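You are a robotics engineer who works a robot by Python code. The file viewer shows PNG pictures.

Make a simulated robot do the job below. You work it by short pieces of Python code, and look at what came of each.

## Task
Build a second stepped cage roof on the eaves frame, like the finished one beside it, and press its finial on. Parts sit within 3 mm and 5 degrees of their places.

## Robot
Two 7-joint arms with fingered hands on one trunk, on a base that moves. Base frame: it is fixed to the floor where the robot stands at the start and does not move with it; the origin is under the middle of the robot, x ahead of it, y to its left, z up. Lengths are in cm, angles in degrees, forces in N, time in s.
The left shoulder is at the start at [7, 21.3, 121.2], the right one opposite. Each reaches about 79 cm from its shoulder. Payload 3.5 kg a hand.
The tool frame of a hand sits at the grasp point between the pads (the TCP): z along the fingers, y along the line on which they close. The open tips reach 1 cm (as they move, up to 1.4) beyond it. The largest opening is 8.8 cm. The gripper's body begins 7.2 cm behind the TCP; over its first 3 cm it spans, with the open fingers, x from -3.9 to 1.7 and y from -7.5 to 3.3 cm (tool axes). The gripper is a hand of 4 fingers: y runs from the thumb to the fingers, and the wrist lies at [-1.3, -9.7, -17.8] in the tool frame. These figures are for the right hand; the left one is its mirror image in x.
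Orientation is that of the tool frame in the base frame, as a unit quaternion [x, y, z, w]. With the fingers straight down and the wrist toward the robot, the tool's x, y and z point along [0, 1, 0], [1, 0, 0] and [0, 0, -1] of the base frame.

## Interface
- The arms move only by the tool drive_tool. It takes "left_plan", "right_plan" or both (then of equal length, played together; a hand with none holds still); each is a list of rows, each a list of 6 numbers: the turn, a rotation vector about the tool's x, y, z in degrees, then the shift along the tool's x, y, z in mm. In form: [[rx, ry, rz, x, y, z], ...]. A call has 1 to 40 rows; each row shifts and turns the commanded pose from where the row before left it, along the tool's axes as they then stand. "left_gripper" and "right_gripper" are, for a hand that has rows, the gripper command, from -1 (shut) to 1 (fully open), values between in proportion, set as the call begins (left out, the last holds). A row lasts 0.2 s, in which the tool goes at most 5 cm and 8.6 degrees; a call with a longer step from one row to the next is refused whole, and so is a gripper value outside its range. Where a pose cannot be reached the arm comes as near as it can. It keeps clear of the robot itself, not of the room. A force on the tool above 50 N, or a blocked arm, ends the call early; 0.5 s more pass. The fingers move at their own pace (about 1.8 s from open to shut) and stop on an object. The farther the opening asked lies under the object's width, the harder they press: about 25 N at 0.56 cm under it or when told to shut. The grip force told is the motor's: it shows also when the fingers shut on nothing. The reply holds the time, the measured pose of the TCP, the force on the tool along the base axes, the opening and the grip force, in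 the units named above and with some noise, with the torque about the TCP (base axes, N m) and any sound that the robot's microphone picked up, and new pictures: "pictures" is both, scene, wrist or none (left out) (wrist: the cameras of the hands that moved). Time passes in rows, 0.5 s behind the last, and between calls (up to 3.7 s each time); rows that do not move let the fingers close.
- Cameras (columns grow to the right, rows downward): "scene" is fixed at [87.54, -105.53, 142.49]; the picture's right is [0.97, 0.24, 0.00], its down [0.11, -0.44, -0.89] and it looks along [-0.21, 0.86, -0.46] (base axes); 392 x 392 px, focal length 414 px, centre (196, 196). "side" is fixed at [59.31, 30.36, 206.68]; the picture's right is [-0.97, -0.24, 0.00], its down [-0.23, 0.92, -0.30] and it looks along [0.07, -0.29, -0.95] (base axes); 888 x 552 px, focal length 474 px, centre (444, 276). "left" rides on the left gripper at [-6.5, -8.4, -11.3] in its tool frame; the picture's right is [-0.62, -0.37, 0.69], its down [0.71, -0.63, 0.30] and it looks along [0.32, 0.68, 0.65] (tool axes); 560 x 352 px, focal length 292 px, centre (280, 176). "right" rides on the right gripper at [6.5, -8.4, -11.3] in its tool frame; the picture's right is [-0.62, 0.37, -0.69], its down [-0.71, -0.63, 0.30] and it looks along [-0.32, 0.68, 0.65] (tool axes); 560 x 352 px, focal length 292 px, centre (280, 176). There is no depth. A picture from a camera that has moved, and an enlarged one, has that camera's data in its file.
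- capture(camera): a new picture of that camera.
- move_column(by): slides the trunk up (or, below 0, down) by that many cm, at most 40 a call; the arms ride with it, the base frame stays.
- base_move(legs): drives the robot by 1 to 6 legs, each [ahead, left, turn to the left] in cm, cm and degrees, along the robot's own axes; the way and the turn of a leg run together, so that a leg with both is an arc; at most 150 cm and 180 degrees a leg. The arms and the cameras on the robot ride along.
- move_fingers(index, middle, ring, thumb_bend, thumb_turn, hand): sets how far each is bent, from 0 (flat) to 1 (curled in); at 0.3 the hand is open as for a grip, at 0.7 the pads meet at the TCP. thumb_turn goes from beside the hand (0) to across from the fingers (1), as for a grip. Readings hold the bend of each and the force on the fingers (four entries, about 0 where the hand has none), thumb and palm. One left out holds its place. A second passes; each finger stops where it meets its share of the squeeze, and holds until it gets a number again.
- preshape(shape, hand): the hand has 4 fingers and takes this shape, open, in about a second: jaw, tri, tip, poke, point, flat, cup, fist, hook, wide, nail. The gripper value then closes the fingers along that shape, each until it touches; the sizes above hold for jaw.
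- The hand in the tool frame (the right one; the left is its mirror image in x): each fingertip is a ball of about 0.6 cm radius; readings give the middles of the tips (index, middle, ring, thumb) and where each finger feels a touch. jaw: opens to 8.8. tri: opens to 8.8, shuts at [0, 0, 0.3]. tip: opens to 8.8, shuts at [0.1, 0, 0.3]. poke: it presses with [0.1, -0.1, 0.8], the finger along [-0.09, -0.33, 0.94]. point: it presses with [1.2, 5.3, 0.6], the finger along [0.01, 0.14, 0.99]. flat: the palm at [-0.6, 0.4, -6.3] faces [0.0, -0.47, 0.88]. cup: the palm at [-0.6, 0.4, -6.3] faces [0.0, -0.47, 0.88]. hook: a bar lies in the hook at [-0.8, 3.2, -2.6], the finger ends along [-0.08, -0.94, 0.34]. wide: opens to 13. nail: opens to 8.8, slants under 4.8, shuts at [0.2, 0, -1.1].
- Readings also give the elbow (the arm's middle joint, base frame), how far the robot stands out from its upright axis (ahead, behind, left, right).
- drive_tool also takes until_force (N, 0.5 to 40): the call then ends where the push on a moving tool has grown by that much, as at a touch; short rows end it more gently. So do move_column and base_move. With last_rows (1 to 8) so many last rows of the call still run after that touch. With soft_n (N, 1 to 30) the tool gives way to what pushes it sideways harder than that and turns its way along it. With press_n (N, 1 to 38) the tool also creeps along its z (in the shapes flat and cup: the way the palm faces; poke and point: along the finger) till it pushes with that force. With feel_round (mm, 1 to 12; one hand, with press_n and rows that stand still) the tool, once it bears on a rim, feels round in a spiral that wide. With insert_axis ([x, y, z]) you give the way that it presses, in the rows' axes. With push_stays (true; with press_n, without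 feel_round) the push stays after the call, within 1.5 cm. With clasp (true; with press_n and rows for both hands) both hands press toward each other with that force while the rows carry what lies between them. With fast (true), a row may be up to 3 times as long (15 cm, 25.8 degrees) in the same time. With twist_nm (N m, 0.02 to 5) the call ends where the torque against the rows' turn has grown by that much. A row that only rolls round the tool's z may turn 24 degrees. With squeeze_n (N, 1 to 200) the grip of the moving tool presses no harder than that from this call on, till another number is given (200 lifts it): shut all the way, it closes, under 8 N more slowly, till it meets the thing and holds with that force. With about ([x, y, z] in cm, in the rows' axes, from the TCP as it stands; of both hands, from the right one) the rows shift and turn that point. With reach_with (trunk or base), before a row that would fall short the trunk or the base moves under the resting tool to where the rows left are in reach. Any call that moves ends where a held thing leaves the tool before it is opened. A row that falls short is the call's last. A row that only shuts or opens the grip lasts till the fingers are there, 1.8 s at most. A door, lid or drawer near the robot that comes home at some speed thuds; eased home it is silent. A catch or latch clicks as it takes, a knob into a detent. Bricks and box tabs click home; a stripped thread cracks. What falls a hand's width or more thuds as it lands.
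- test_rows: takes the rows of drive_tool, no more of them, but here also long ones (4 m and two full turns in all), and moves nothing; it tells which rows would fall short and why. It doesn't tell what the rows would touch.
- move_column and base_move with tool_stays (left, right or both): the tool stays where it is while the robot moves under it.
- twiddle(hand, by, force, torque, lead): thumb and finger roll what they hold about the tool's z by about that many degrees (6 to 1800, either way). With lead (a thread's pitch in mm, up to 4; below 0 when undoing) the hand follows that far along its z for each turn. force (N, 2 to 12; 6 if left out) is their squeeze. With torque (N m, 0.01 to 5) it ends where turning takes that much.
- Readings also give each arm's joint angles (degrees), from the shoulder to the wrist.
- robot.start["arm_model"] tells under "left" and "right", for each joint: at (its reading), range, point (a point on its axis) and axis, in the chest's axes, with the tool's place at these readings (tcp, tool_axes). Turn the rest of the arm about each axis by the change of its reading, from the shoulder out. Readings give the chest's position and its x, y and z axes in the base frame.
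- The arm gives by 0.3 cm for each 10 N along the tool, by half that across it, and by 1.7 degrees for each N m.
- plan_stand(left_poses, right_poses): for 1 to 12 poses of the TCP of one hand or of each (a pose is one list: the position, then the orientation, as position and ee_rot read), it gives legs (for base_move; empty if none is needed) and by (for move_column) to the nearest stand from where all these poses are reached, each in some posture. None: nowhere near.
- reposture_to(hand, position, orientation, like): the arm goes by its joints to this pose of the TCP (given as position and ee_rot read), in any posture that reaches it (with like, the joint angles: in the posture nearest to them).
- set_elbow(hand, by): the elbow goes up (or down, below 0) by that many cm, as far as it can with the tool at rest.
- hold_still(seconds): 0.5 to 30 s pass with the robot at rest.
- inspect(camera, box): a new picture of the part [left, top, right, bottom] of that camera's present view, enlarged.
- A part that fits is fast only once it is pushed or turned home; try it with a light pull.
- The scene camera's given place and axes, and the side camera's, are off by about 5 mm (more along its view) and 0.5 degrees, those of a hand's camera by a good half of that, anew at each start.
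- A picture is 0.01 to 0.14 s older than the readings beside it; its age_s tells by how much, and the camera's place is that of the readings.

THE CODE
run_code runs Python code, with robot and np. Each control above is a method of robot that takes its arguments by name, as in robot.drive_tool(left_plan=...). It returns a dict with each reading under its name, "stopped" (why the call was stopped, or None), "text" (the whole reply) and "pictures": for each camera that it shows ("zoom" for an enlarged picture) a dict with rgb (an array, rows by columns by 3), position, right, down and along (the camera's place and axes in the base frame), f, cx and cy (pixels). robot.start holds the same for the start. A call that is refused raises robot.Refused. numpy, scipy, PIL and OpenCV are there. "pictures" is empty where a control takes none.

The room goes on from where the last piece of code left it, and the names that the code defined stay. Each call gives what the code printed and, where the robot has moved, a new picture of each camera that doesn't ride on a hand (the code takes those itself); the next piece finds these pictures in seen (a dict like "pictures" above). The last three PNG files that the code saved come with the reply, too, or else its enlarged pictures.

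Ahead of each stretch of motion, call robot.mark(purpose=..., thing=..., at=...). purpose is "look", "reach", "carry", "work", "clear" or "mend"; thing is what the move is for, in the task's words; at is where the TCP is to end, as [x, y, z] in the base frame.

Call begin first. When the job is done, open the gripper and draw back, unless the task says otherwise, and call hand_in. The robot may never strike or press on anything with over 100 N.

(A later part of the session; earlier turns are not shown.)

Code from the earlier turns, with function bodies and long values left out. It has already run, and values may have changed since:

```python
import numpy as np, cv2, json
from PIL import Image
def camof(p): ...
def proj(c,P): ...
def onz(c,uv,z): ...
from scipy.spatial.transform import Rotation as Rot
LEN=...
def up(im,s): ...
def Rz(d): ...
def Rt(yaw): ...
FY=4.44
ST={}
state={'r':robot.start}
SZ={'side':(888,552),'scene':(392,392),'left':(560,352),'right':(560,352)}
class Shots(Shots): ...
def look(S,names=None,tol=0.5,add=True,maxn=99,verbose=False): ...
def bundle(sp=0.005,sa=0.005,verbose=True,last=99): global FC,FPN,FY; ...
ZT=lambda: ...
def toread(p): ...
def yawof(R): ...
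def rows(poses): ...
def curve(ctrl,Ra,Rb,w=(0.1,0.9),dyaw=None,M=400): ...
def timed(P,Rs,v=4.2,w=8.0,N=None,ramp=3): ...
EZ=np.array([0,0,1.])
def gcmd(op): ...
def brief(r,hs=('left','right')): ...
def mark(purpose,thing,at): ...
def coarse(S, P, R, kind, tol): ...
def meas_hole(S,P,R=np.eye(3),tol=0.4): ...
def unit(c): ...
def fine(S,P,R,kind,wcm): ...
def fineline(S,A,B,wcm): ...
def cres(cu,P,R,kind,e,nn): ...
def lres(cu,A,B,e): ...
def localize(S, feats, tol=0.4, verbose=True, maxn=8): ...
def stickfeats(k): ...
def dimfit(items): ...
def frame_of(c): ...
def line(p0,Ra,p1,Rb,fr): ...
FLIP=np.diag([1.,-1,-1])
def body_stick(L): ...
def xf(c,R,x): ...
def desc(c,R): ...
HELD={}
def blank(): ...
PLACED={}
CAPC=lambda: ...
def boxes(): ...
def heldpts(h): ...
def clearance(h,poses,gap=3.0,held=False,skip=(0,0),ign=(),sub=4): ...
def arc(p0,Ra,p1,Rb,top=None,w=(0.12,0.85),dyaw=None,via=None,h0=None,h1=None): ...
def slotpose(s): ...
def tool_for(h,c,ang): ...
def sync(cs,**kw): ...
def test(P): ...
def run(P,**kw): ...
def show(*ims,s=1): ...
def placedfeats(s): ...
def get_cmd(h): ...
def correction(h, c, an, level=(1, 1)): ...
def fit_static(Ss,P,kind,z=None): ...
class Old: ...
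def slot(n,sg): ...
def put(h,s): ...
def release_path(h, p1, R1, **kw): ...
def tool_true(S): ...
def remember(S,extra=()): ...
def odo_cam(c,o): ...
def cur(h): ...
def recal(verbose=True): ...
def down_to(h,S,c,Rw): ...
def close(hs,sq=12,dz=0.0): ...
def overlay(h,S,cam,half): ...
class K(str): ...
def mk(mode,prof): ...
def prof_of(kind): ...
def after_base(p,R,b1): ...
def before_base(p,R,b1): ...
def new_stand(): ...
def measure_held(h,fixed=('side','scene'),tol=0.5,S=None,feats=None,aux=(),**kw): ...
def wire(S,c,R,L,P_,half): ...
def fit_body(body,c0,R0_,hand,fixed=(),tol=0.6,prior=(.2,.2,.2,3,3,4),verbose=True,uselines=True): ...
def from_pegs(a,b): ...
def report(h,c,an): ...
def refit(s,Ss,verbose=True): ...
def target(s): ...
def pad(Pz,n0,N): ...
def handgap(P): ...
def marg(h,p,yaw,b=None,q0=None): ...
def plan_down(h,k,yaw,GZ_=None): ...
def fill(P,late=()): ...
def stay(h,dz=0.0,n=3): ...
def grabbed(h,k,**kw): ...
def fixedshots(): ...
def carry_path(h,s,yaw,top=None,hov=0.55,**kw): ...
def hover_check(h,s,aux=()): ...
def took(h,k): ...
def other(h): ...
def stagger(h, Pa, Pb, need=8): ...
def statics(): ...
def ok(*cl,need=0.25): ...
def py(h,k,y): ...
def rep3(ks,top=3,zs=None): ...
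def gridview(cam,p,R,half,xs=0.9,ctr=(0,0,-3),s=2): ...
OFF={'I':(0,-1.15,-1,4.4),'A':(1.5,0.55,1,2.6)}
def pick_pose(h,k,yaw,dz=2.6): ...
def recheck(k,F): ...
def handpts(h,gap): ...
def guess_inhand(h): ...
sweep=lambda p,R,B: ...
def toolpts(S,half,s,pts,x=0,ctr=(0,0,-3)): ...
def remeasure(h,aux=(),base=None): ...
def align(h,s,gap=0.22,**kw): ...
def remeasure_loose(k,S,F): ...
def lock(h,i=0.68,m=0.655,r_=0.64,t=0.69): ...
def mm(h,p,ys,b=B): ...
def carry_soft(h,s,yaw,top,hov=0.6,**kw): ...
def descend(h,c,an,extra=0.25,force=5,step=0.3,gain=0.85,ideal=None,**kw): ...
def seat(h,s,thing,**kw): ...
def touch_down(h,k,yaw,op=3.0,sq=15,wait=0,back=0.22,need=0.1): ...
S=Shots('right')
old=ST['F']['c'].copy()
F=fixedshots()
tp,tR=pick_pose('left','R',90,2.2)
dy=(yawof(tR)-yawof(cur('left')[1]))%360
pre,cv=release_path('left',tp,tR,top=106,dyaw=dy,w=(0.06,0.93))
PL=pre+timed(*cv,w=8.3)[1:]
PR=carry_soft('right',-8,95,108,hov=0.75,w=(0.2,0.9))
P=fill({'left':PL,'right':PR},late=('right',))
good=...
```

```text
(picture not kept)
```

```python
OFF['R']=(0.2,0,0,3.0); print(clearance('left',[pick_pose('left','R',90,2.2),pick_pose('left','R',90,0.1)],3.0,ign=('mat','R')))
tp,tR=pick_pose('left','R',90,2.2); dy=(yawof(tR)-yawof(cur('left')[1]))%360
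pre,cv=release_path('left',tp,tR,top=106,dyaw=dy,w=(0.06,0.93)); PL=pre+timed(*cv,w=8.3)[1:]
P=fill({'left':PL,'right':PR},late=('right',))
if ok(clearance('left',P['left'],3.0,skip=(1.0,0),ign=('s8',)),clearance('right',P['right'],1.4,held=True,skip=(1.5,0))) and handgap(P)>8 and test(P):
    mark('carry','eighth-course stick (right side)',PR[-1][0]); r=run(P,left_gripper=gcmd(3.0))
    print(r['right_fingertips'],r['right_touch'])
    e=hover_check('right',-8)
    show(robot.capture(camera='left')['pictures']['left']['rgb'],robot.capture(camera='right')['pictures']['right']['rgb'])
```

```text
[('Q', (0.69, 1)), ('Rpeg', (1.18, 1)), ('Qpeg', (3.26, 1))]
[('s8peg', (1.04, 4)), ('Rpeg', (1.34, 30)), ('R', (1.54, 30)), ('Q', (1.55, 30))] [('s7peg', (0.75, 30)), ('s-7peg', (0.75, 30)), ('s7', (1.67, 30)), ('s-7', (1.67, 30))]
30 rows: ['every row is in reach']
t 248.6 stopped: None
left [76.72 46.78 92.31] yaw 96.24 tilt [ 0.02 -0.34] F [1.0, 0.2, -0.3] T [0.02, -0.02, 0.0] gap 3.07 0.1 ff [0.1, 0.0, 0.0, 0.0, 0.1, 0.1] q [111, 27, 9, 65, 54, -16, 38]
right [ 72.61 -11.95 101.67] yaw 97.39 tilt [0. 0.] F [-0.2, -0.7, 0.2] T [0.01, -0.01, 0.05] gap 0.4 4.0 ff [2.9, 1.2, 0.0, 0.0, 4.1, 0.0] q [136, 16, 21, 108, -13, -31, -82]
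["left joints allow a turn about the tool's z of: [150.0, -20.0]", "right joints allow a turn about the tool's z of: [120.0, -110.0]"]
[[0.53, 0.56, 0.27], [-0.75, 1.0, 0.26], [-2.36, 1.27, -0.07], [-0.08, -1.04, 0.21]] [[0.47, 0.37, 0.3], [-0.95, 0.56, 0.4], None, [0.0, -0.97, 0.32]]
  fit rih+ rih- rip+ sih+ sih- sip+ sch+ sch- scp+ scp- | lines 17 static 6 med 0.84 sd [0.003 0.003 0.003 0.209 0.043 0.024] dp [ 0.04  0.   -0.01  0.    0.02  0.02]
  right F c [ 72.633 -12.076 101.503] yaw -168.38 pitch 1.36 roll -1.30 | in hand [-0.08 -0.2   0.27] [-1.3  1.5 -4.3]
  fit rih+ rih- rip+ sih+ sih- sip+ sch+ sch- scp+ scp- | lines 17 static 5 med 0.8 sd [0.003 0.003 0.004 0.203 0.077 0.024] dp [ 0.05  0.01 -0.01  0.    0.02  0.02]
  right F c [ 72.634 -12.077 101.503] yaw -168.38 pitch 1.37 roll -1.29 | in hand [-0.08 -0.2   0.27] [-1.3  1.5 -4.3]
  fit rih+ rih- rip+ sih+ sih- sip+ sch+ sch- scp+ scp- | lines 17 static 6 med 0.85 sd [0.004 0.003 0.003 0.207 0.051 0.024] dp [ 0.04  0.   -0.01  0.    0.02  0.02]
  right F c [ 72.633 -12.076 101.503] yaw -168.38 pitch 1.37 roll -1.31 | in hand [-0.08 -0.2   0.27] [-1.3  1.5 -4.3]
  fit rih+ rih- rip+ sih+ sih- sip+ sch+ sch- scp+ scp- | lines 17 static 5 med 0.77 sd [0.003 0.003 0.003 0.21  0.037 0.024] dp [ 0.05  0.01 -0.01  0.    0.02  0.02]
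  right F c [ 72.633 -12.076 101.503] yaw -168.38 pitch 1.36 roll -1.30 | in hand [-0.08 -0.2   0.27] [-1.3  1.5 -4.3]
  fit rih+ rih- rip+ sih+ sih- sip+ sch+ sch- scp+ scp- | lines 17 static 5 med 0.76 sd [0.003 0.003 0.003 0.205 0.06  0.024] dp [ 0.05  0.01 -0.01  0.    0.02  0.02]
  right F c [ 72.635 -12.076 101.503] yaw -168.38 pitch 1.37 roll -1.31 | in hand [-0.08 -0.2   0.28] [-1.3  1.5 -4.3]
  fit rih+ rih- rip+ sih+ sih- sip+ sch+ sch- scp+ scp- | lines 17 static 6 med 0.86 sd [0.003 0.003 0.003 0.213 0.033 0.025] dp [ 0.05  0.01 -0.01  0.    0.02  0.02]
  right F c [ 72.634 -12.077 101.504] yaw -168.38 pitch 1.37 roll -1.31 | in hand [-0.08 -0.2   0.27] [-1.3  1.5 -4.3]
NO GOOD FIT
  s7 sih+ sch- scp- rih- rip- moved [-0.04  0.06 -0.02 -0.    0.02  0.21] | off ideal [-0.05  0.11 -0.04] 0.15 res 1.6
  s-7 sih+ sip- sch- scp- rih+ rih- moved [-0.04  0.15 -0.03 -0.    0.23  0.19] | off ideal [-0.03  0.09 -0.05] 0.22 res 5.7
  ends (along,across,up): [[0.27, -0.0, 1.74], [0.34, -1.28, 1.99]]
at 249 s; pictures: scene, side, v.png
```

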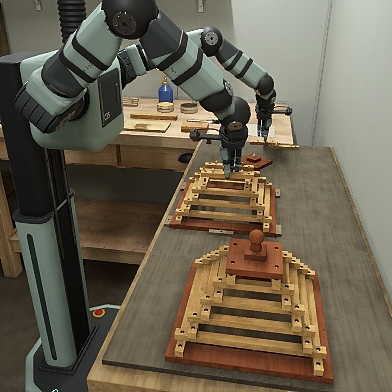

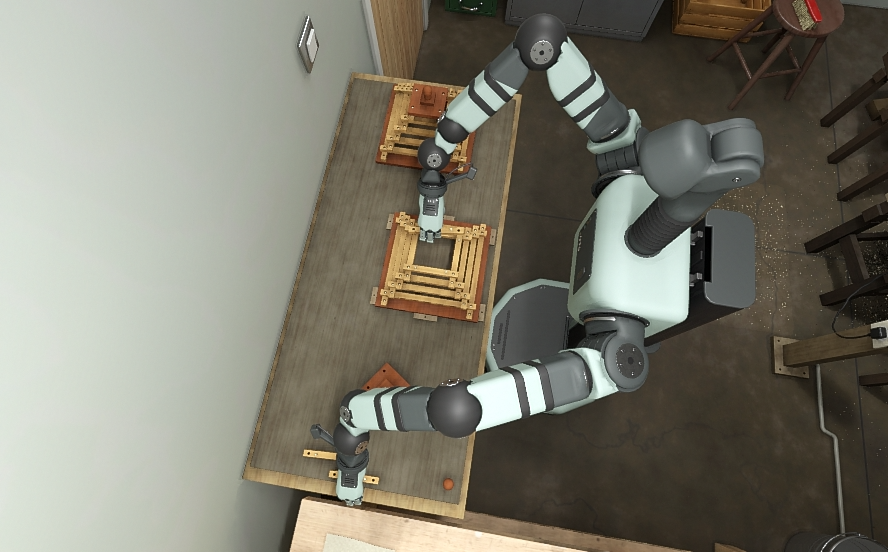

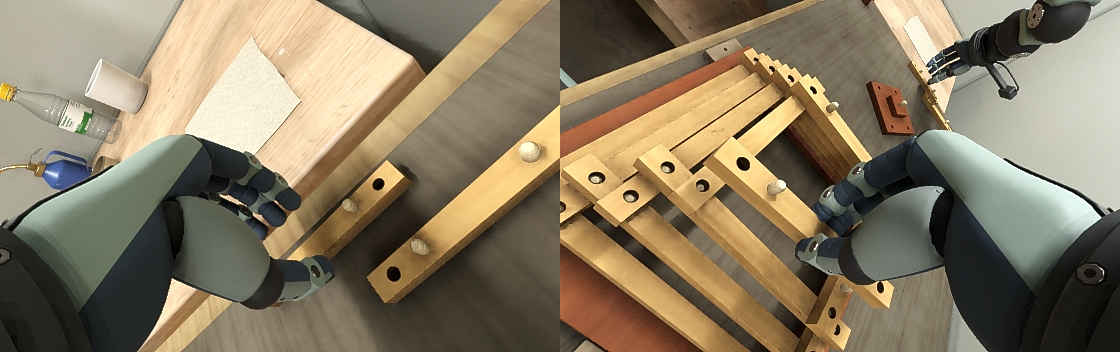

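```python
e=align('right',-8,gap=0.3); blank()
```

```text
t 249.5 stopped: None
right [ 72.04 -11.11 101.23] yaw 90.51 tilt [1.37 0.12] F [-1.6, 0.9, 0.7] T [0.02, -0.01, 0.0] gap 0.4 4.2 ff [2.9, 1.1, 0.1, 0.1, 4.0, 0.0] q [137, 16, 21, 112, -11, -22, -78]
["right joints allow a turn about the tool's z of: [100.0, -110.0]"]
[[0.53, 0.56, 0.27], [-0.75, 1.0, 0.26], [-2.36, 1.27, -0.07], [-0.08, -1.04, 0.21]]
  fit rih+ rih- rip+ sih+ sih- sip+ sch+ sch- scp+ scp- | lines 17 static 6 med 0.86 sd [0.004 0.003 0.003 0.213 0.036 0.024] dp [ 0.05  0.05  0.05 -0.04  0.06  0.02]
  right F c [ 72.147 -11.443 100.954] yaw -175.23 pitch 0.02 roll -1.33 | in hand [-0.08 -0.2   0.27] [-1.3  1.5 -4.3]
  ends (along,across,up): [[-0.13, 0.03, 1.31], [-0.13, 0.03, 1.32]]
at 250 s; pictures: scene, side, v.png
```

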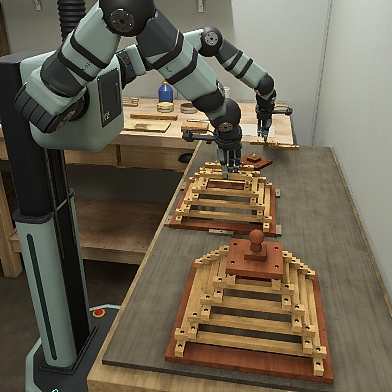

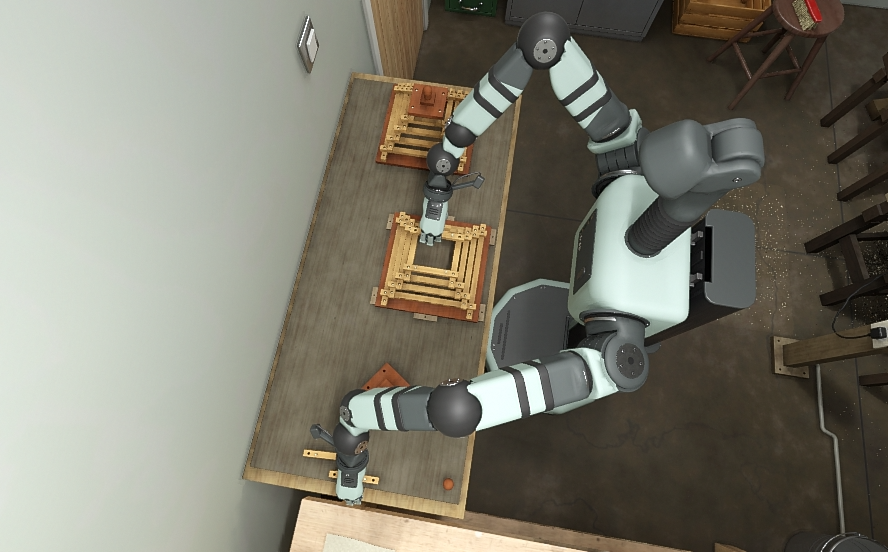

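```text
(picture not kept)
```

```python
e=seat('right',-8,'eighth-course stick (right side)',force=4)
print(state['r']['right_fingertips'])
show(robot.capture(camera='right')['pictures']['right']['rgb'])
```

```text
t 251.2 stopped: None
right [ 72.06 -11.4   99.69] yaw 90.51 tilt [ 1.49 -0.33] F [-0.6, 0.1, 3.2] T [-0.02, -0.02, 0.0] gap 0.43 4.9 ff [3.5, 1.4, 0.0, 0.0, 4.6, 0.2] q [135, 16, 21, 112, -11, -20, -80]
["right joints allow a turn about the tool's z of: [100.0, -110.0]"]
  fit rih+ rih- rip+ sih+ sih- sip+ sch+ sch- scp+ scp- | lines 17 static 6 med 0.87 sd [0.003 0.003 0.004 0.229 0.038 0.025] dp [0.07 0.06 0.03 0.01 0.06 0.03]
  right F c [ 72.225 -11.514  99.636] yaw -175.10 pitch 0.00 roll 0.21 | in hand [-0.08 -0.22  0.07] [-0.3  1.5 -4.4]
  ends (along,across,up): [[-0.06, -0.04, -0.0], [-0.06, -0.06, -0.0]]
  off ideal [-0.08  0.05 -0.04]
[[0.53, 0.56, 0.27], [-0.75, 1.0, 0.26], [-2.36, 1.27, -0.07], [-0.1, -1.18, 0.29]]
at 251 s; pictures: scene, side, v.png
```

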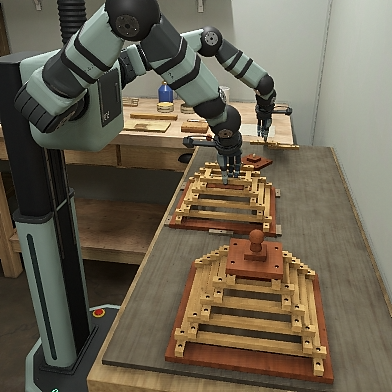

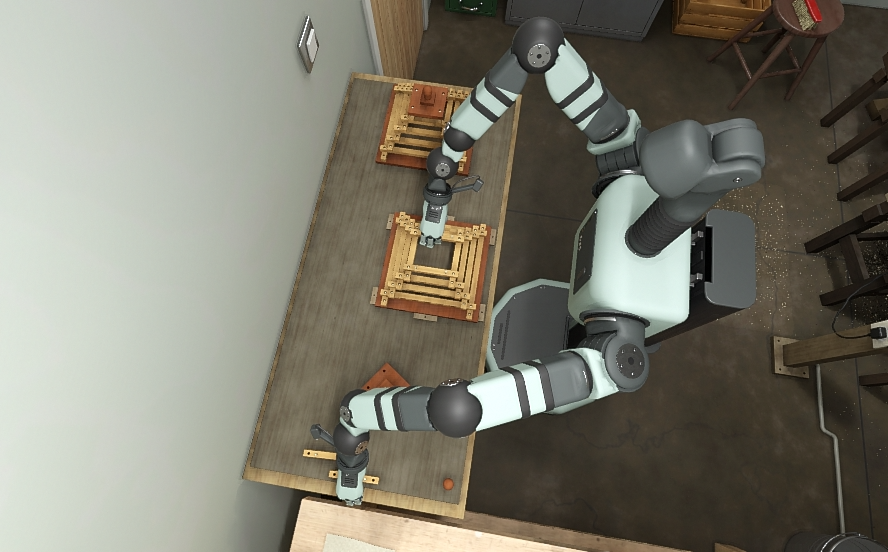

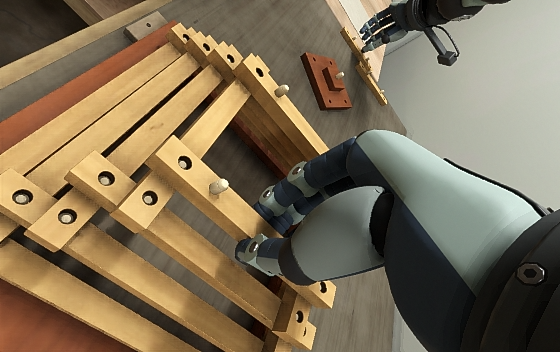

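```python
put('right',-8)
S=Shots('left'); localize(S,statics(),0.5,verbose=True); remember(S); F=fixedshots()
old=ST['R']['c'].copy(); remeasure_loose('R',S,F); print(ST['R']['c']-old)
print(tool_true(S)[0].round(2),pick_pose('left','R',90,0)[0].round(2),yawof(tool_true(S)[1]),yawof(pick_pose('left','R',90,0)[1]))
im=robot.capture(camera='left')['pictures']['left']['rgb']; v=up(im,2).copy()
for t in np.arange(-6,8,1.):
    for d,col in((2.15,(255,0,0)),(3.5,(0,255,0)),(-2.2,(0,0,255))):
        P_=ST['R']['c']-EZ*1.2+Rz(6.5)@np.array([t,d,0]); u=proj(S.c,P_)*2; cv2.circle(v,(int(u[0]),int(u[1])),2,col,-1)
show(v)
```

```text
left dp [ 0.117 -0.04  -0.135  0.018  0.134  0.056] {'Qp1': 1.2, 'Qp0': 0.3, 'Qh1': 0.6, 'Rh0': 0.4, 'Rp0': 1.6}
  fit leh- lep- sih+ sih- sip+ sch+ sch- scp+ | lines 15 static 5 med 0.6 sd [0.003 0.003 0.006 0.261 0.084 0.036] dp [ 0.15 -0.01 -0.14  0.1   0.   -0.  ]
R c [77.083 46.627 90.068] yaw -173.52 pitch -0.02 roll 0.01
[ 0.00119054 -0.00032494  0.        ]
[76.88 46.75 92.39] [76.88 46.6  90.07] 96.22077361240902 96.47915522702436
at 251 s; pictures: v.png
```

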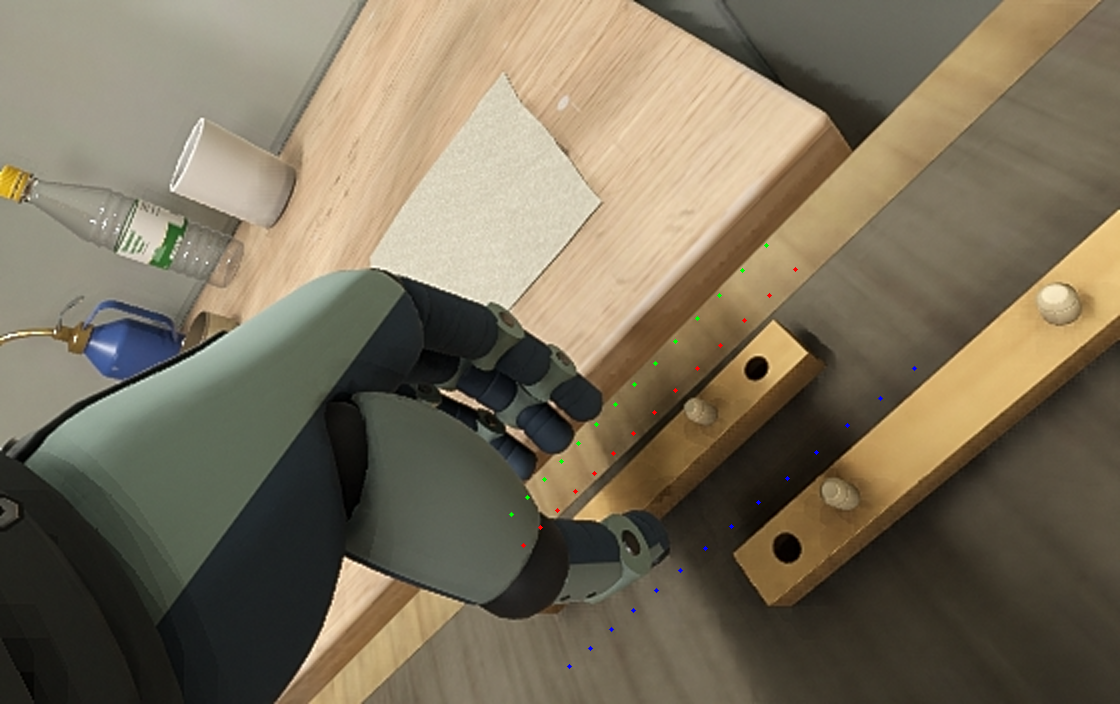

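```python
mark('reach','ninth-course stick',pick_pose('left','R',90,0.1)[0])
r=touch_down('left','R',90,back=0.32)
if r is not None and 90.15<cur('left')[0][2]<90.55:
    lock('left',t=0.70); c,R=grabbed('left','R')
show(robot.capture(camera='left')['pictures']['left']['rgb'],s=2)
```

```text
[('Q', (0.62, 7)), ('Rpeg', (1.18, 3)), ('Qpeg', (3.21, 7))]
8 rows: ['every row is in reach']
t 253.2 stopped: stopped in row 8 (left hand): the force on the tool changed by as much as was asked; the commanded pose now lies on the row's line, as far along as the tool got
left [76.89 46.37 90.16] yaw 96.71 tilt [-0.12  0.11] F [0.7, 0.1, 0.0] T [0.03, 0.02, -0.02] gap 3.06 0.1 ff [0.0, 0.0, 0.1, 0.0, 0.1, 0.0] q [107, 26, 10, 63, 53, -15, 40]
["left joints allow a turn about the tool's z of: [150.0, -20.0]", "stopped in row 8 (left hand): the force on the tool changed by as much as was asked; the commanded pose now lies on the row's line, as far along as the tool got"]
t 254.4 stopped: None
left [76.94 46.45 90.39] yaw 96.71 tilt [-0.13  0.22] F [-0.6, 0.3, 0.3] T [-0.03, 0.02, 0.0] gap 1.06 0.1 ff [0.1, 0.1, 0.0, 0.1, 0.0, 0.0] q [108, 26, 9, 63, 54, -16, 40]
[0.66, 0.65, 0.63, 0.66, 1.0]
  left tips [[-0.49, 1.07, 0.42], [0.91, 1.24, 0.24], [2.42, 1.35, 0.15], [0.02, -1.54, 0.37]] touch None
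Traceback (most recent call last):
  File "code151", line 4, in <module>
    lock('left',t=0.70); c,R=grabbed('left','R')
                             ~~~~~~~^^^^^^^^^^^^
  File "code52", line 5, in grabbed
    r=state['r']; print(' ',h,'tips',r[h+'_fingertips'],'touch',r.get(h+'_touch')); took(h,k); return measure_held(h,tol=0.9,prior=(.25,.25,.2,4,4,6),**kw)
                                                                                    ~~~~^^^^^
  File "code56", line 6, in took
    q=R.T@(ST[k]['c']-p); HELD[h]=dict(k=k,body=body_stick(LEN[k]),p=np.array([q[0],-0.15,q[2]]),R=Rz(guess_inhand(h))@FLIP)
                                                                                                      ~~~~~~~~~~~~^^^
  File "code88", line 4, in guess_inhand
    t=state['r'].get(h+'_touch'); t=[np.array(v) for v in t[:3] if v is not None]
                                                          ~^^^^
TypeError: 'NoneType' object is not subscriptable
at 255 s; pictures: scene, side, 3377_zoom.png, 3378_zoom.png, 3379_zoom.png
```

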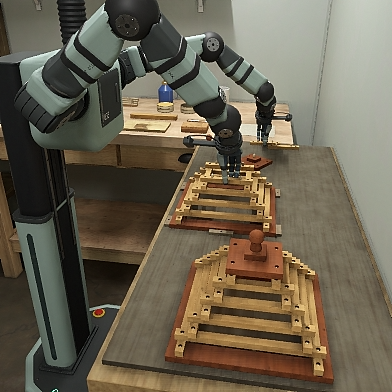

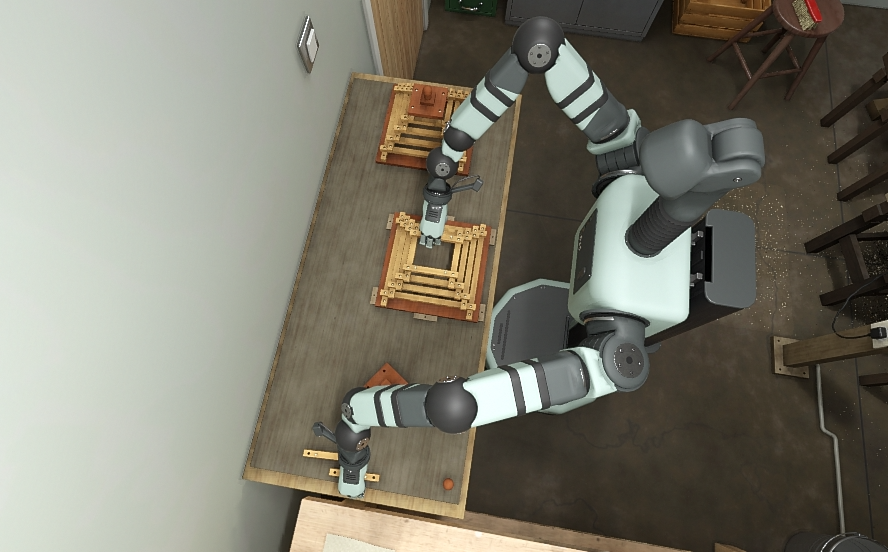

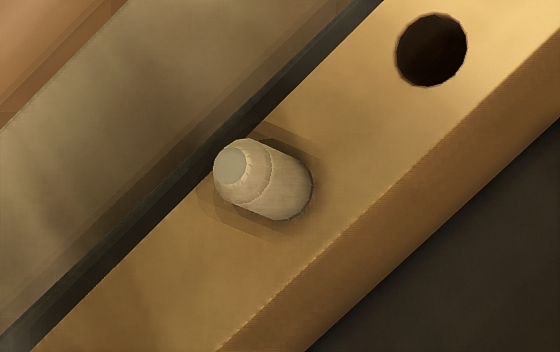

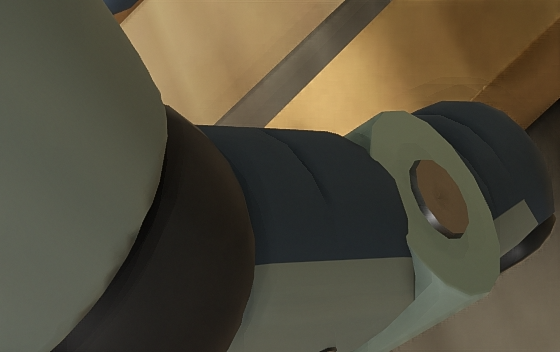

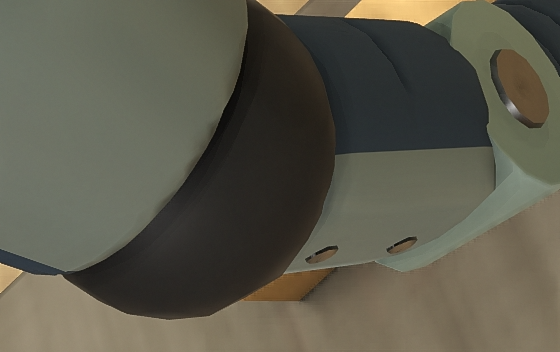

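```python
def guess_inhand(h):
    t=state['r'].get(h+'_touch') or []; t=[np.array(v) for v in t[:3] if v is not None]
    return np.degrees(np.arctan(np.polyfit([v[0] for v in t],[v[1] for v in t],1)[0] if len(t)>1 else 0))
lock('left',t=0.70); c,R=grabbed('left','R')
show(robot.capture(camera='left')['pictures']['left']['rgb'],s=2)
```

```text
t 255.8 stopped: None
left [76.84 46.34 90.33] yaw 96.71 tilt [-0.13  0.22] F [0.3, -1.1, 0.7] T [-0.02, 0.01, -0.02] gap 0.34 5.5 ff [3.9, 2.0, 0.2, 0.2, 5.7, 0.0] q [108, 26, 10, 63, 54, -16, 40]
[0.68, 0.64, 0.63, 0.68, 1.0]
  left tips [[-0.47, 0.85, 0.34], [0.93, 1.21, 0.39], [2.4, 1.29, 0.09], [0.06, -0.93, 0.27]] touch [[-0.54, 0.6, 0.3], [1.01, 0.85, 0.48], [2.48, 0.78, 0.08], [0.11, -0.76, 0.26]]
  fit leh- lep- sih+ sih- sip+ sch+ sch- | lines 15 static 3 med 0.55 sd [0.003 0.003 0.007 0.252 0.088 0.035] dp [-0.    0.05  0.04 -0.01  0.03  0.1 ]
  left R c [77.133 46.317 90.07 ] yaw -177.45 pitch -0.03 roll 0.64 | in hand [-0.08 -0.07  0.29] [ 0.9 -0.2  4.1]
at 256 s; pictures: scene, side, v.png
```

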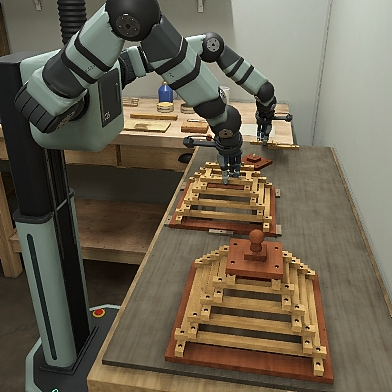

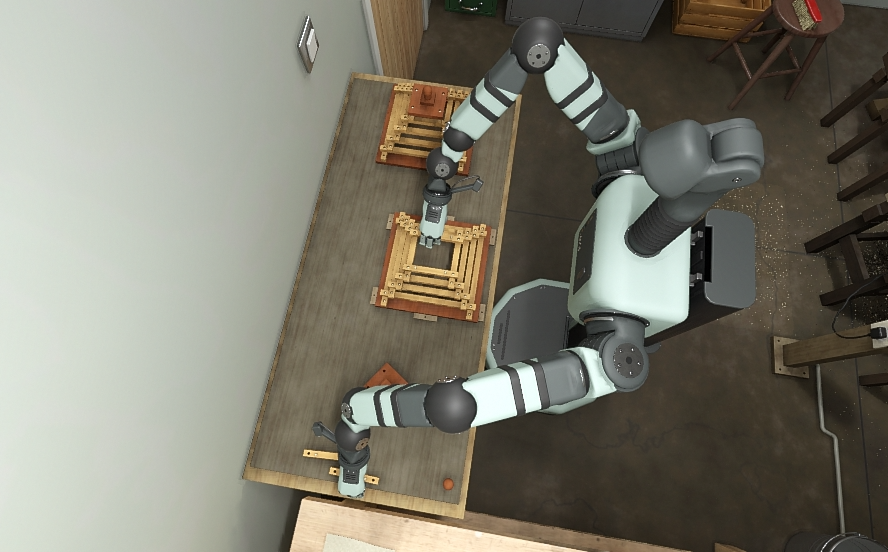

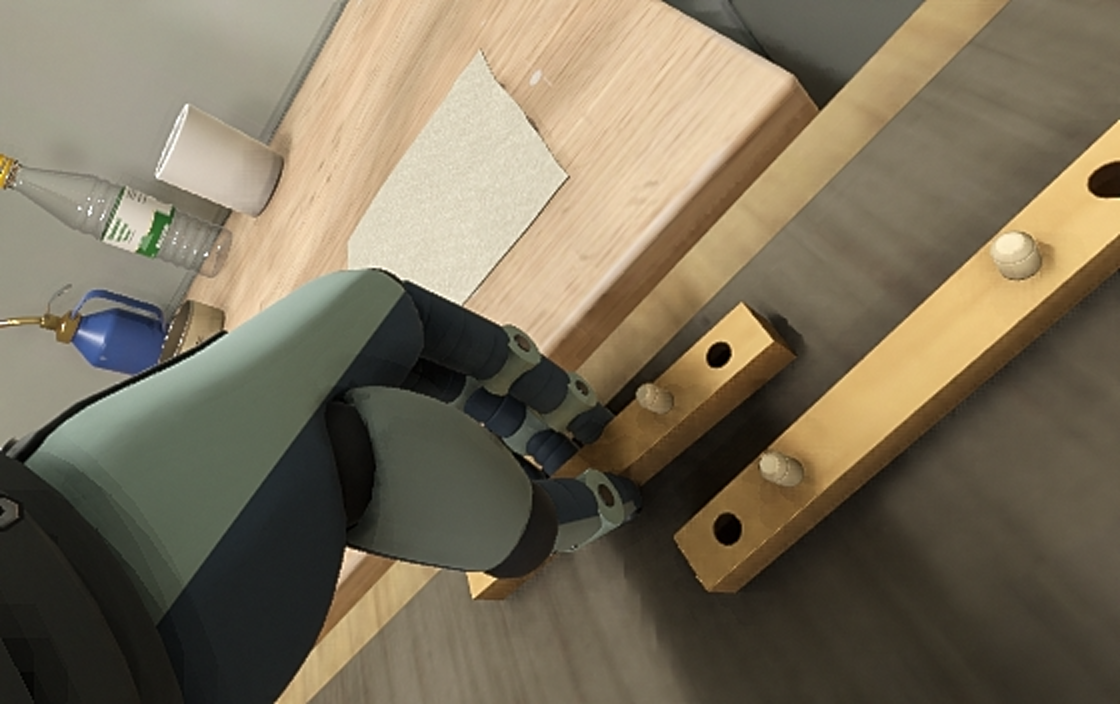

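```python
F=fixedshots(); refit(8,F); refit(-8,F)
c,an=target(9); HELD['left']['yaw']=5; tp,tR=tool_for('left',c+EZ*(0.92+0.7),an); p,R=get_cmd('left')
PL=[(p,R),(p+EZ*0.3,R)]+timed(*arc(p+EZ*0.9,R,tp,tR,top=110,w=(0.12,0.9)))
REST=np.array([62,-29,105.]); pre,cv=release_path('right',REST,Rt(72),top=106.5); PR=pre+timed(*cv)[1:]
P=fill({'left':PL,'right':PR}); print(handgap(P),len(PL),len(PR))
good=ok(clearance('right',P['right'],3.0,skip=(1.0,0),ign=('s-8',)),clearance('left',P['left'],1.4,held=True,skip=(1.5,0))) and test(P)
print(good,PL[-1][0],yawof(PL[-1][1])); blank()
```

```text
s8 sih+ sih- sip+ sip- sch+ sch- scp+ moved [ 0.03  0.14 -0.01  0.    0.02 -0.24] | off ideal [ 0.01  0.2  -0.03] 0.12 res 3.4
  s-8 sih+ sih- sip- sch+ sch- scp+ scp- moved [ 0.14  0.12  0.01 -0.    0.    0.08] | off ideal [ 0.07  0.16 -0.02] 0.27 res 3.6
10.3 23 12
[('s-8peg', (1.28, 4)), ('s-6', (2.49, 4)), ('s7', (2.63, 4)), ('s7peg', (2.86, 4))] [('s-8peg', (0.69, 22)), ('s8peg', (0.7, 22)), ('mat', (1.32, 3)), ('s-8', (1.61, 22))]
22 rows: ['every row is in reach']
True [ 75.60500879  -6.5020549  102.75844581] 9.226544822050917
at 256 s; pictures: scene, side, v.png
```

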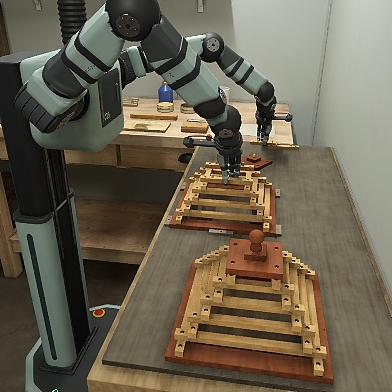

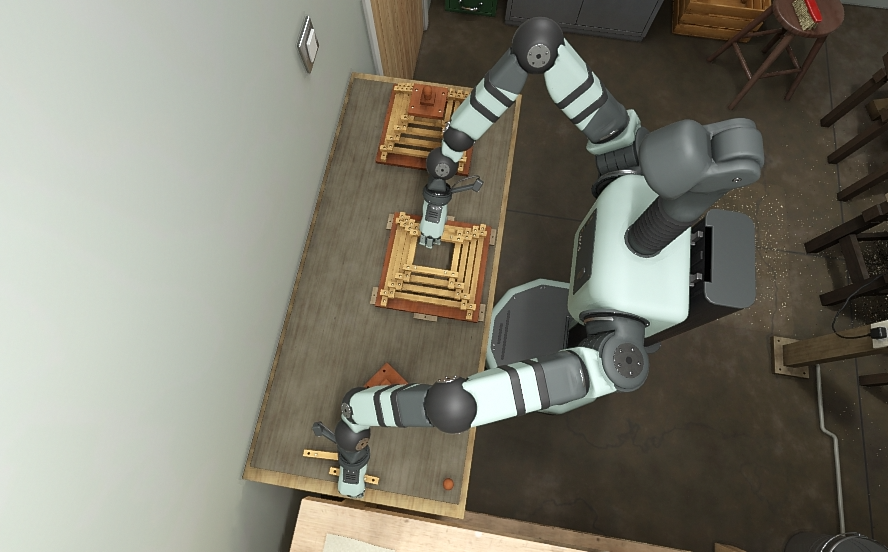

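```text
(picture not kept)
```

```python
mark('carry','ninth-course stick (far side)',PL[-1][0]); r=run(P,right_gripper=gcmd(3.0))
print(r['left_fingertips'],r['left_touch'])
e=hover_check('left',9)
show(robot.capture(camera='left')['pictures']['left']['rgb'],robot.capture(camera='right')['pictures']['right']['rgb'])
```

```text
t 261.4 stopped: None
left [ 75.44  -6.53 102.91] yaw 9.04 tilt [0.62 0.38] F [0.7, 0.0, 0.3] T [0.0, 0.02, -0.05] gap 0.34 5.8 ff [3.7, 1.7, 0.3, 0.0, 5.8, 0.0] q [140, -11, 47, 110, 46, 1, 29]
right [ 61.99 -28.94 105.16] yaw 72.09 tilt [-0.13 -0.1 ] F [-0.4, 1.1, 0.0] T [0.02, 0.04, -0.01] gap 3.01 0.1 ff [0.1, 0.1, 0.1, 0.1, 0.1, 0.0] q [169, 20, -27, 140, -27, -24, -88]
["left joints allow a turn about the tool's z of: [220.0, -10.0]", "right joints allow a turn about the tool's z of: [10.0, -110.0]"]
[[-0.47, 0.85, 0.34], [1.09, 1.23, 0.39], [2.4, 1.29, 0.09], [0.06, -0.93, 0.27]] [[-0.53, 0.67, 0.24], [1.08, 0.66, 0.44], [2.43, 0.85, 0.1], [0.09, -0.71, 0.25]]
  fit leh- lep- sih+ sip+ sch+ sch- scp+ scp- | lines 10 static 0 med 0.82 sd [0.004 0.006 0.006 0.102 0.364 0.051] dp [-0.09 -0.05  0.15  0.02 -0.    0.1 ]
  left R c [ 75.606  -6.526 102.609] yaw 94.47 pitch -0.37 roll 1.07 | in hand [-0.07 -0.07  0.27] [ 1.8 -0.7  4.6]
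  s8 sih+ sih- sip- sch+ sch- scp+ moved [ 0.01 -0.01  0.    0.   -0.03  0.07] | off ideal [ 0.01  0.18 -0.03] 0.19 res 9.9
  s-8 sch+ scp+ lep+ lep- moved [ 0.04 -0.06  0.01  0.   -0.01  1.61] | off ideal [ 0.11  0.1  -0.02] 1.87 res 6.4
  ends (along,across,up): [[0.04, -0.1, 1.73], [0.04, 0.03, 1.79]]
at 261 s; pictures: scene, side, v.png
```

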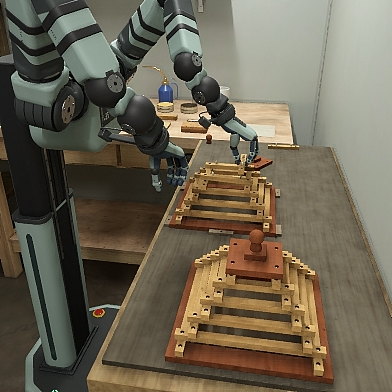

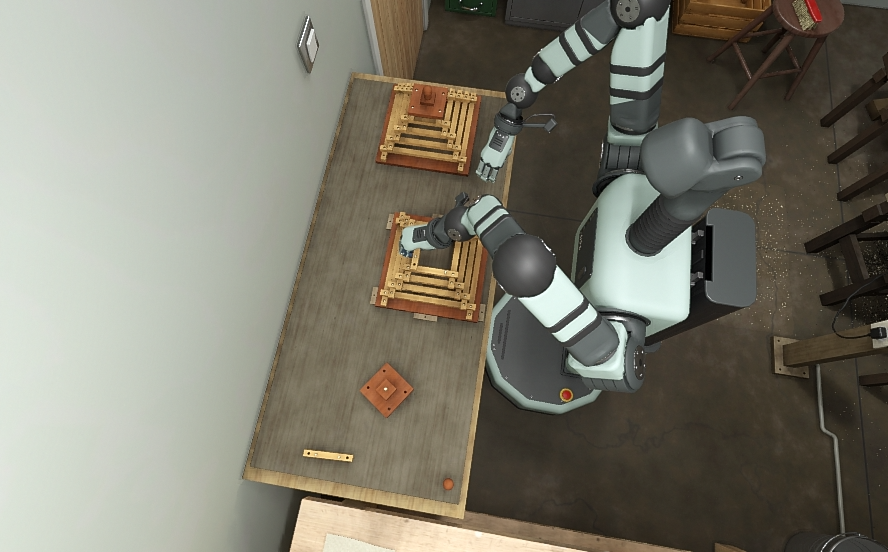

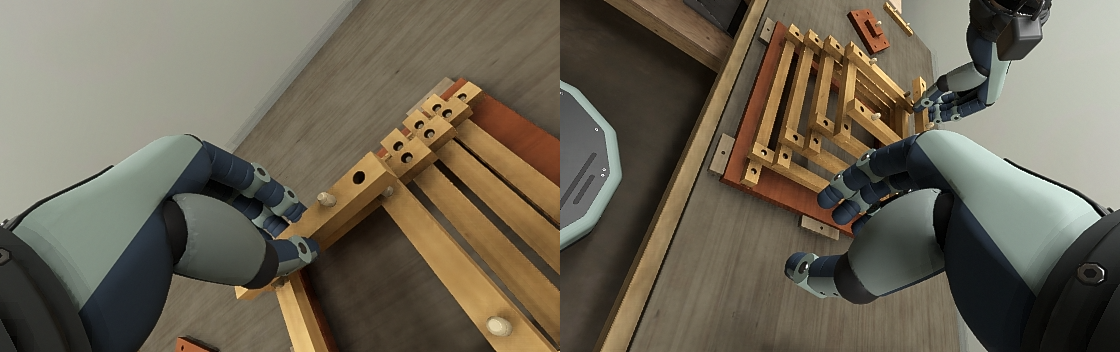

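```python
for s in(8,-8): c,R,L=PLACED[s]; PLACED[s]=(c,Rz(FY+0.15),L)
SR=Shots('right'); localize(SR,statics(),0.5); F=fixedshots(); SL=HELD['left']['S']
for s in(8,-8):
    c0,Ra,L=PLACED[s]
    for nm,kind,p in body_stick(L)['f']:
        o=[]
        for S in F+[SR,SL]:
            m=coarse(S,c0+Ra@p,Ra,kind,0.25)
            if m: o.append((S.cam,(onz(unit(S.c),m['xy'],(c0+Ra@p)[2])-(c0+Ra@p))[:2].round(2).tolist()))
        print(s,nm,(c0+Ra@p).round(2),o)
def overlay(cam,ctr,half,S=None,s=2,slots=(8,-8,9,-9),extra_pts=()):
    S=S or Shots(cam); u=proj(S.c,ctr); W,H=SZ[cam]; w=half*W/H
    z=robot.inspect(camera=cam,box=[float(u[0]-w),float(u[1]-half),float(u[0]+w),float(u[1]+half)])['pictures']['zoom']; c=S.fix(camof(z)); v=up(z['rgb'],s).copy()
    bodies=[PLACED[k] for k in slots if k in PLACED]+[(H_['world'][0],H_['world'][1],LEN[H_['k']]) for H_ in HELD.values() if H_['k'] in LEN]
    for c0,Ra,L in bodies:
        for nm,kind,p in body_stick(L)['f']:
            for a in np.arange(0,360,30):
                q=c0+Ra@(p+np.array([np.cos(np.radians(a)),np.sin(np.radians(a)),0])*(.335 if kind=='hole' else .3)); uu=proj(c,q)*s; cv2.circle(v,(int(round(uu[0])),int(round(uu[1]))),1,(0,255,0) if kind=='hole' else (255,0,0),-1)
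    for q in extra_pts: uu=proj(c,q)*s; cv2.circle(v,(int(round(uu[0])),int(round(uu[1]))),2,(0,0,255),-1)
    return v
show(overlay('scene',np.array([72.5,-7,100.5]),33),overlay('left',np.array([75,-11,100]),70,SL))
```

```text
right dp [ 0.111 -0.023  0.119 -0.188  0.022  0.077] {'scrnr': 0.1, 'scrr': 0.0, 'scrnl': 0.2, 'Qh1': 0.1, 'Qp1': 9.7, 'Qh0': 0.3}
8 h+ [76.95 -1.95 99.64] [('side', [0.0, 0.0]), ('scene', [0.01, 0.01]), ('right', [-0.01, 0.0])]
8 h- [66.19 -2.87 99.64] [('side', [0.0, -0.0]), ('scene', [-0.01, 0.0]), ('right', [-0.0, -0.01])]
8 p+ [75.16 -2.1  99.64] [('scene', [-0.27, 0.2])]
8 p- [67.99 -2.71 99.64] [('side', [-0.01, 0.0])]
-8 h+ [ 77.79 -11.    99.66] [('scene', [-0.01, 0.17])]
-8 h- [ 67.03 -11.92  99.66] []
-8 p+ [ 76.   -11.15  99.66] [('scene', [-0.03, 0.49])]
-8 p- [ 68.82 -11.76  99.66] [('scene', [-0.16, 0.85]), ('left', [0.11, -0.22])]
at 261 s; pictures: v.png
```

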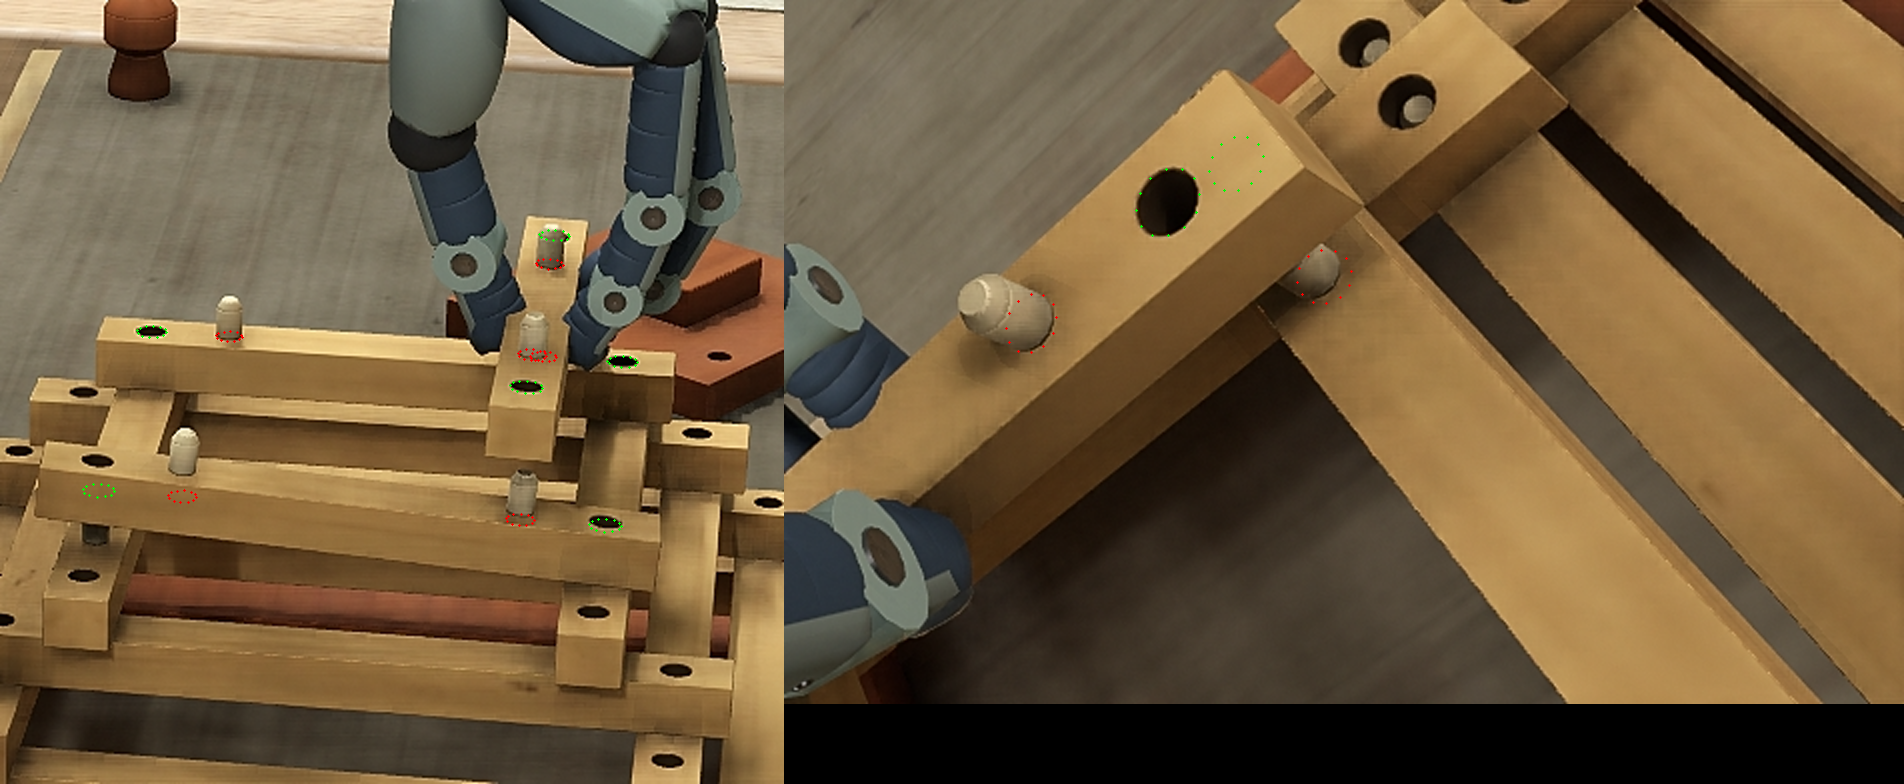

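```python
c0,Ra,L=PLACED[-8]
cF=c0+EZ*0.38; RF=Ra@Rot.from_euler('y',3.7,degrees=True).as_matrix()
bF=body_stick(L); SL2=Shots('left'); SL2.static=[]; SL2.dp=SL.dp.copy()
cF,RF=fit_body(bF,cF,RF,SL2,F+[SR],0.4,prior=(.1,.1,.2,2,2,1)); print(desc(cF,RF))
for s in(7,-7): refit(s,F+[SR])
for sg,s7 in((1,7),(-1,-7)):
    hb=cF+RF@np.array([sg*L/2,0,-1.2]); c7,R7,L7=PLACED[s7]; pg=min([c7+R7[:,0]*t*(L7/2-1.8) for t in(1,-1)],key=lambda q:np.linalg.norm(q-hb)); print('hole underside - peg foot',(hb-pg).round(2))
PLACED[-8]=(cF,RF,L)
show(overlay('scene',np.array([68,-11.8,100]),14),overlay('right',np.array([67,-11.9,99.5]),30,SR),overlay('side',np.array([70,-10,100]),35,s=1))
```

```text
fit lep- sch+ sch- scp+ scp- rih- rip- | lines 9 static 0 med 0.47 sd [0.011 0.059 0.027 0.505 0.334 0.726] dp [-0.11 -0.07  0.09  0.   -0.    0.  ]
c [ 72.441 -11.664 100.132] yaw 7.42 pitch -4.37 roll -0.12
  s7 sih+ sch- rih+ moved [ 0.07  0.07 -0.    0.    0.01 -0.07] | off ideal [ 0.02  0.17 -0.04] 0.08 res 6.3
  s-7 sih+ sch- rih- moved [ 0.06  0.06 -0.   -0.   -0.01 -0.11] | off ideal [ 0.03  0.14 -0.06] 0.11 res 1.6
hole underside - peg foot [-0.02 -0.04  0.09]
hole underside - peg foot [ 0.05 -0.51  0.91]
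at 261 s; pictures: none, as the robot has not moved
```

```python
a=overlay('scene',np.array([68,-11.8,100]),14,slots=(-7,8,-8)); b=overlay('right',np.array([67,-11.9,99.5]),30,SR,slots=(-7,8,-8)); print(a.shape,b.shape)
Image.fromarray(a).save('a.png'); Image.fromarray(b).save('b.png'); Image.fromarray(overlay('side',np.array([70,-10,100]),35,s=1,slots=(-7,8,-8))).save('c.png')
```

```text
(784, 784, 3) (704, 1120, 3)
at 261 s; pictures: a.png, b.png, c.png
```

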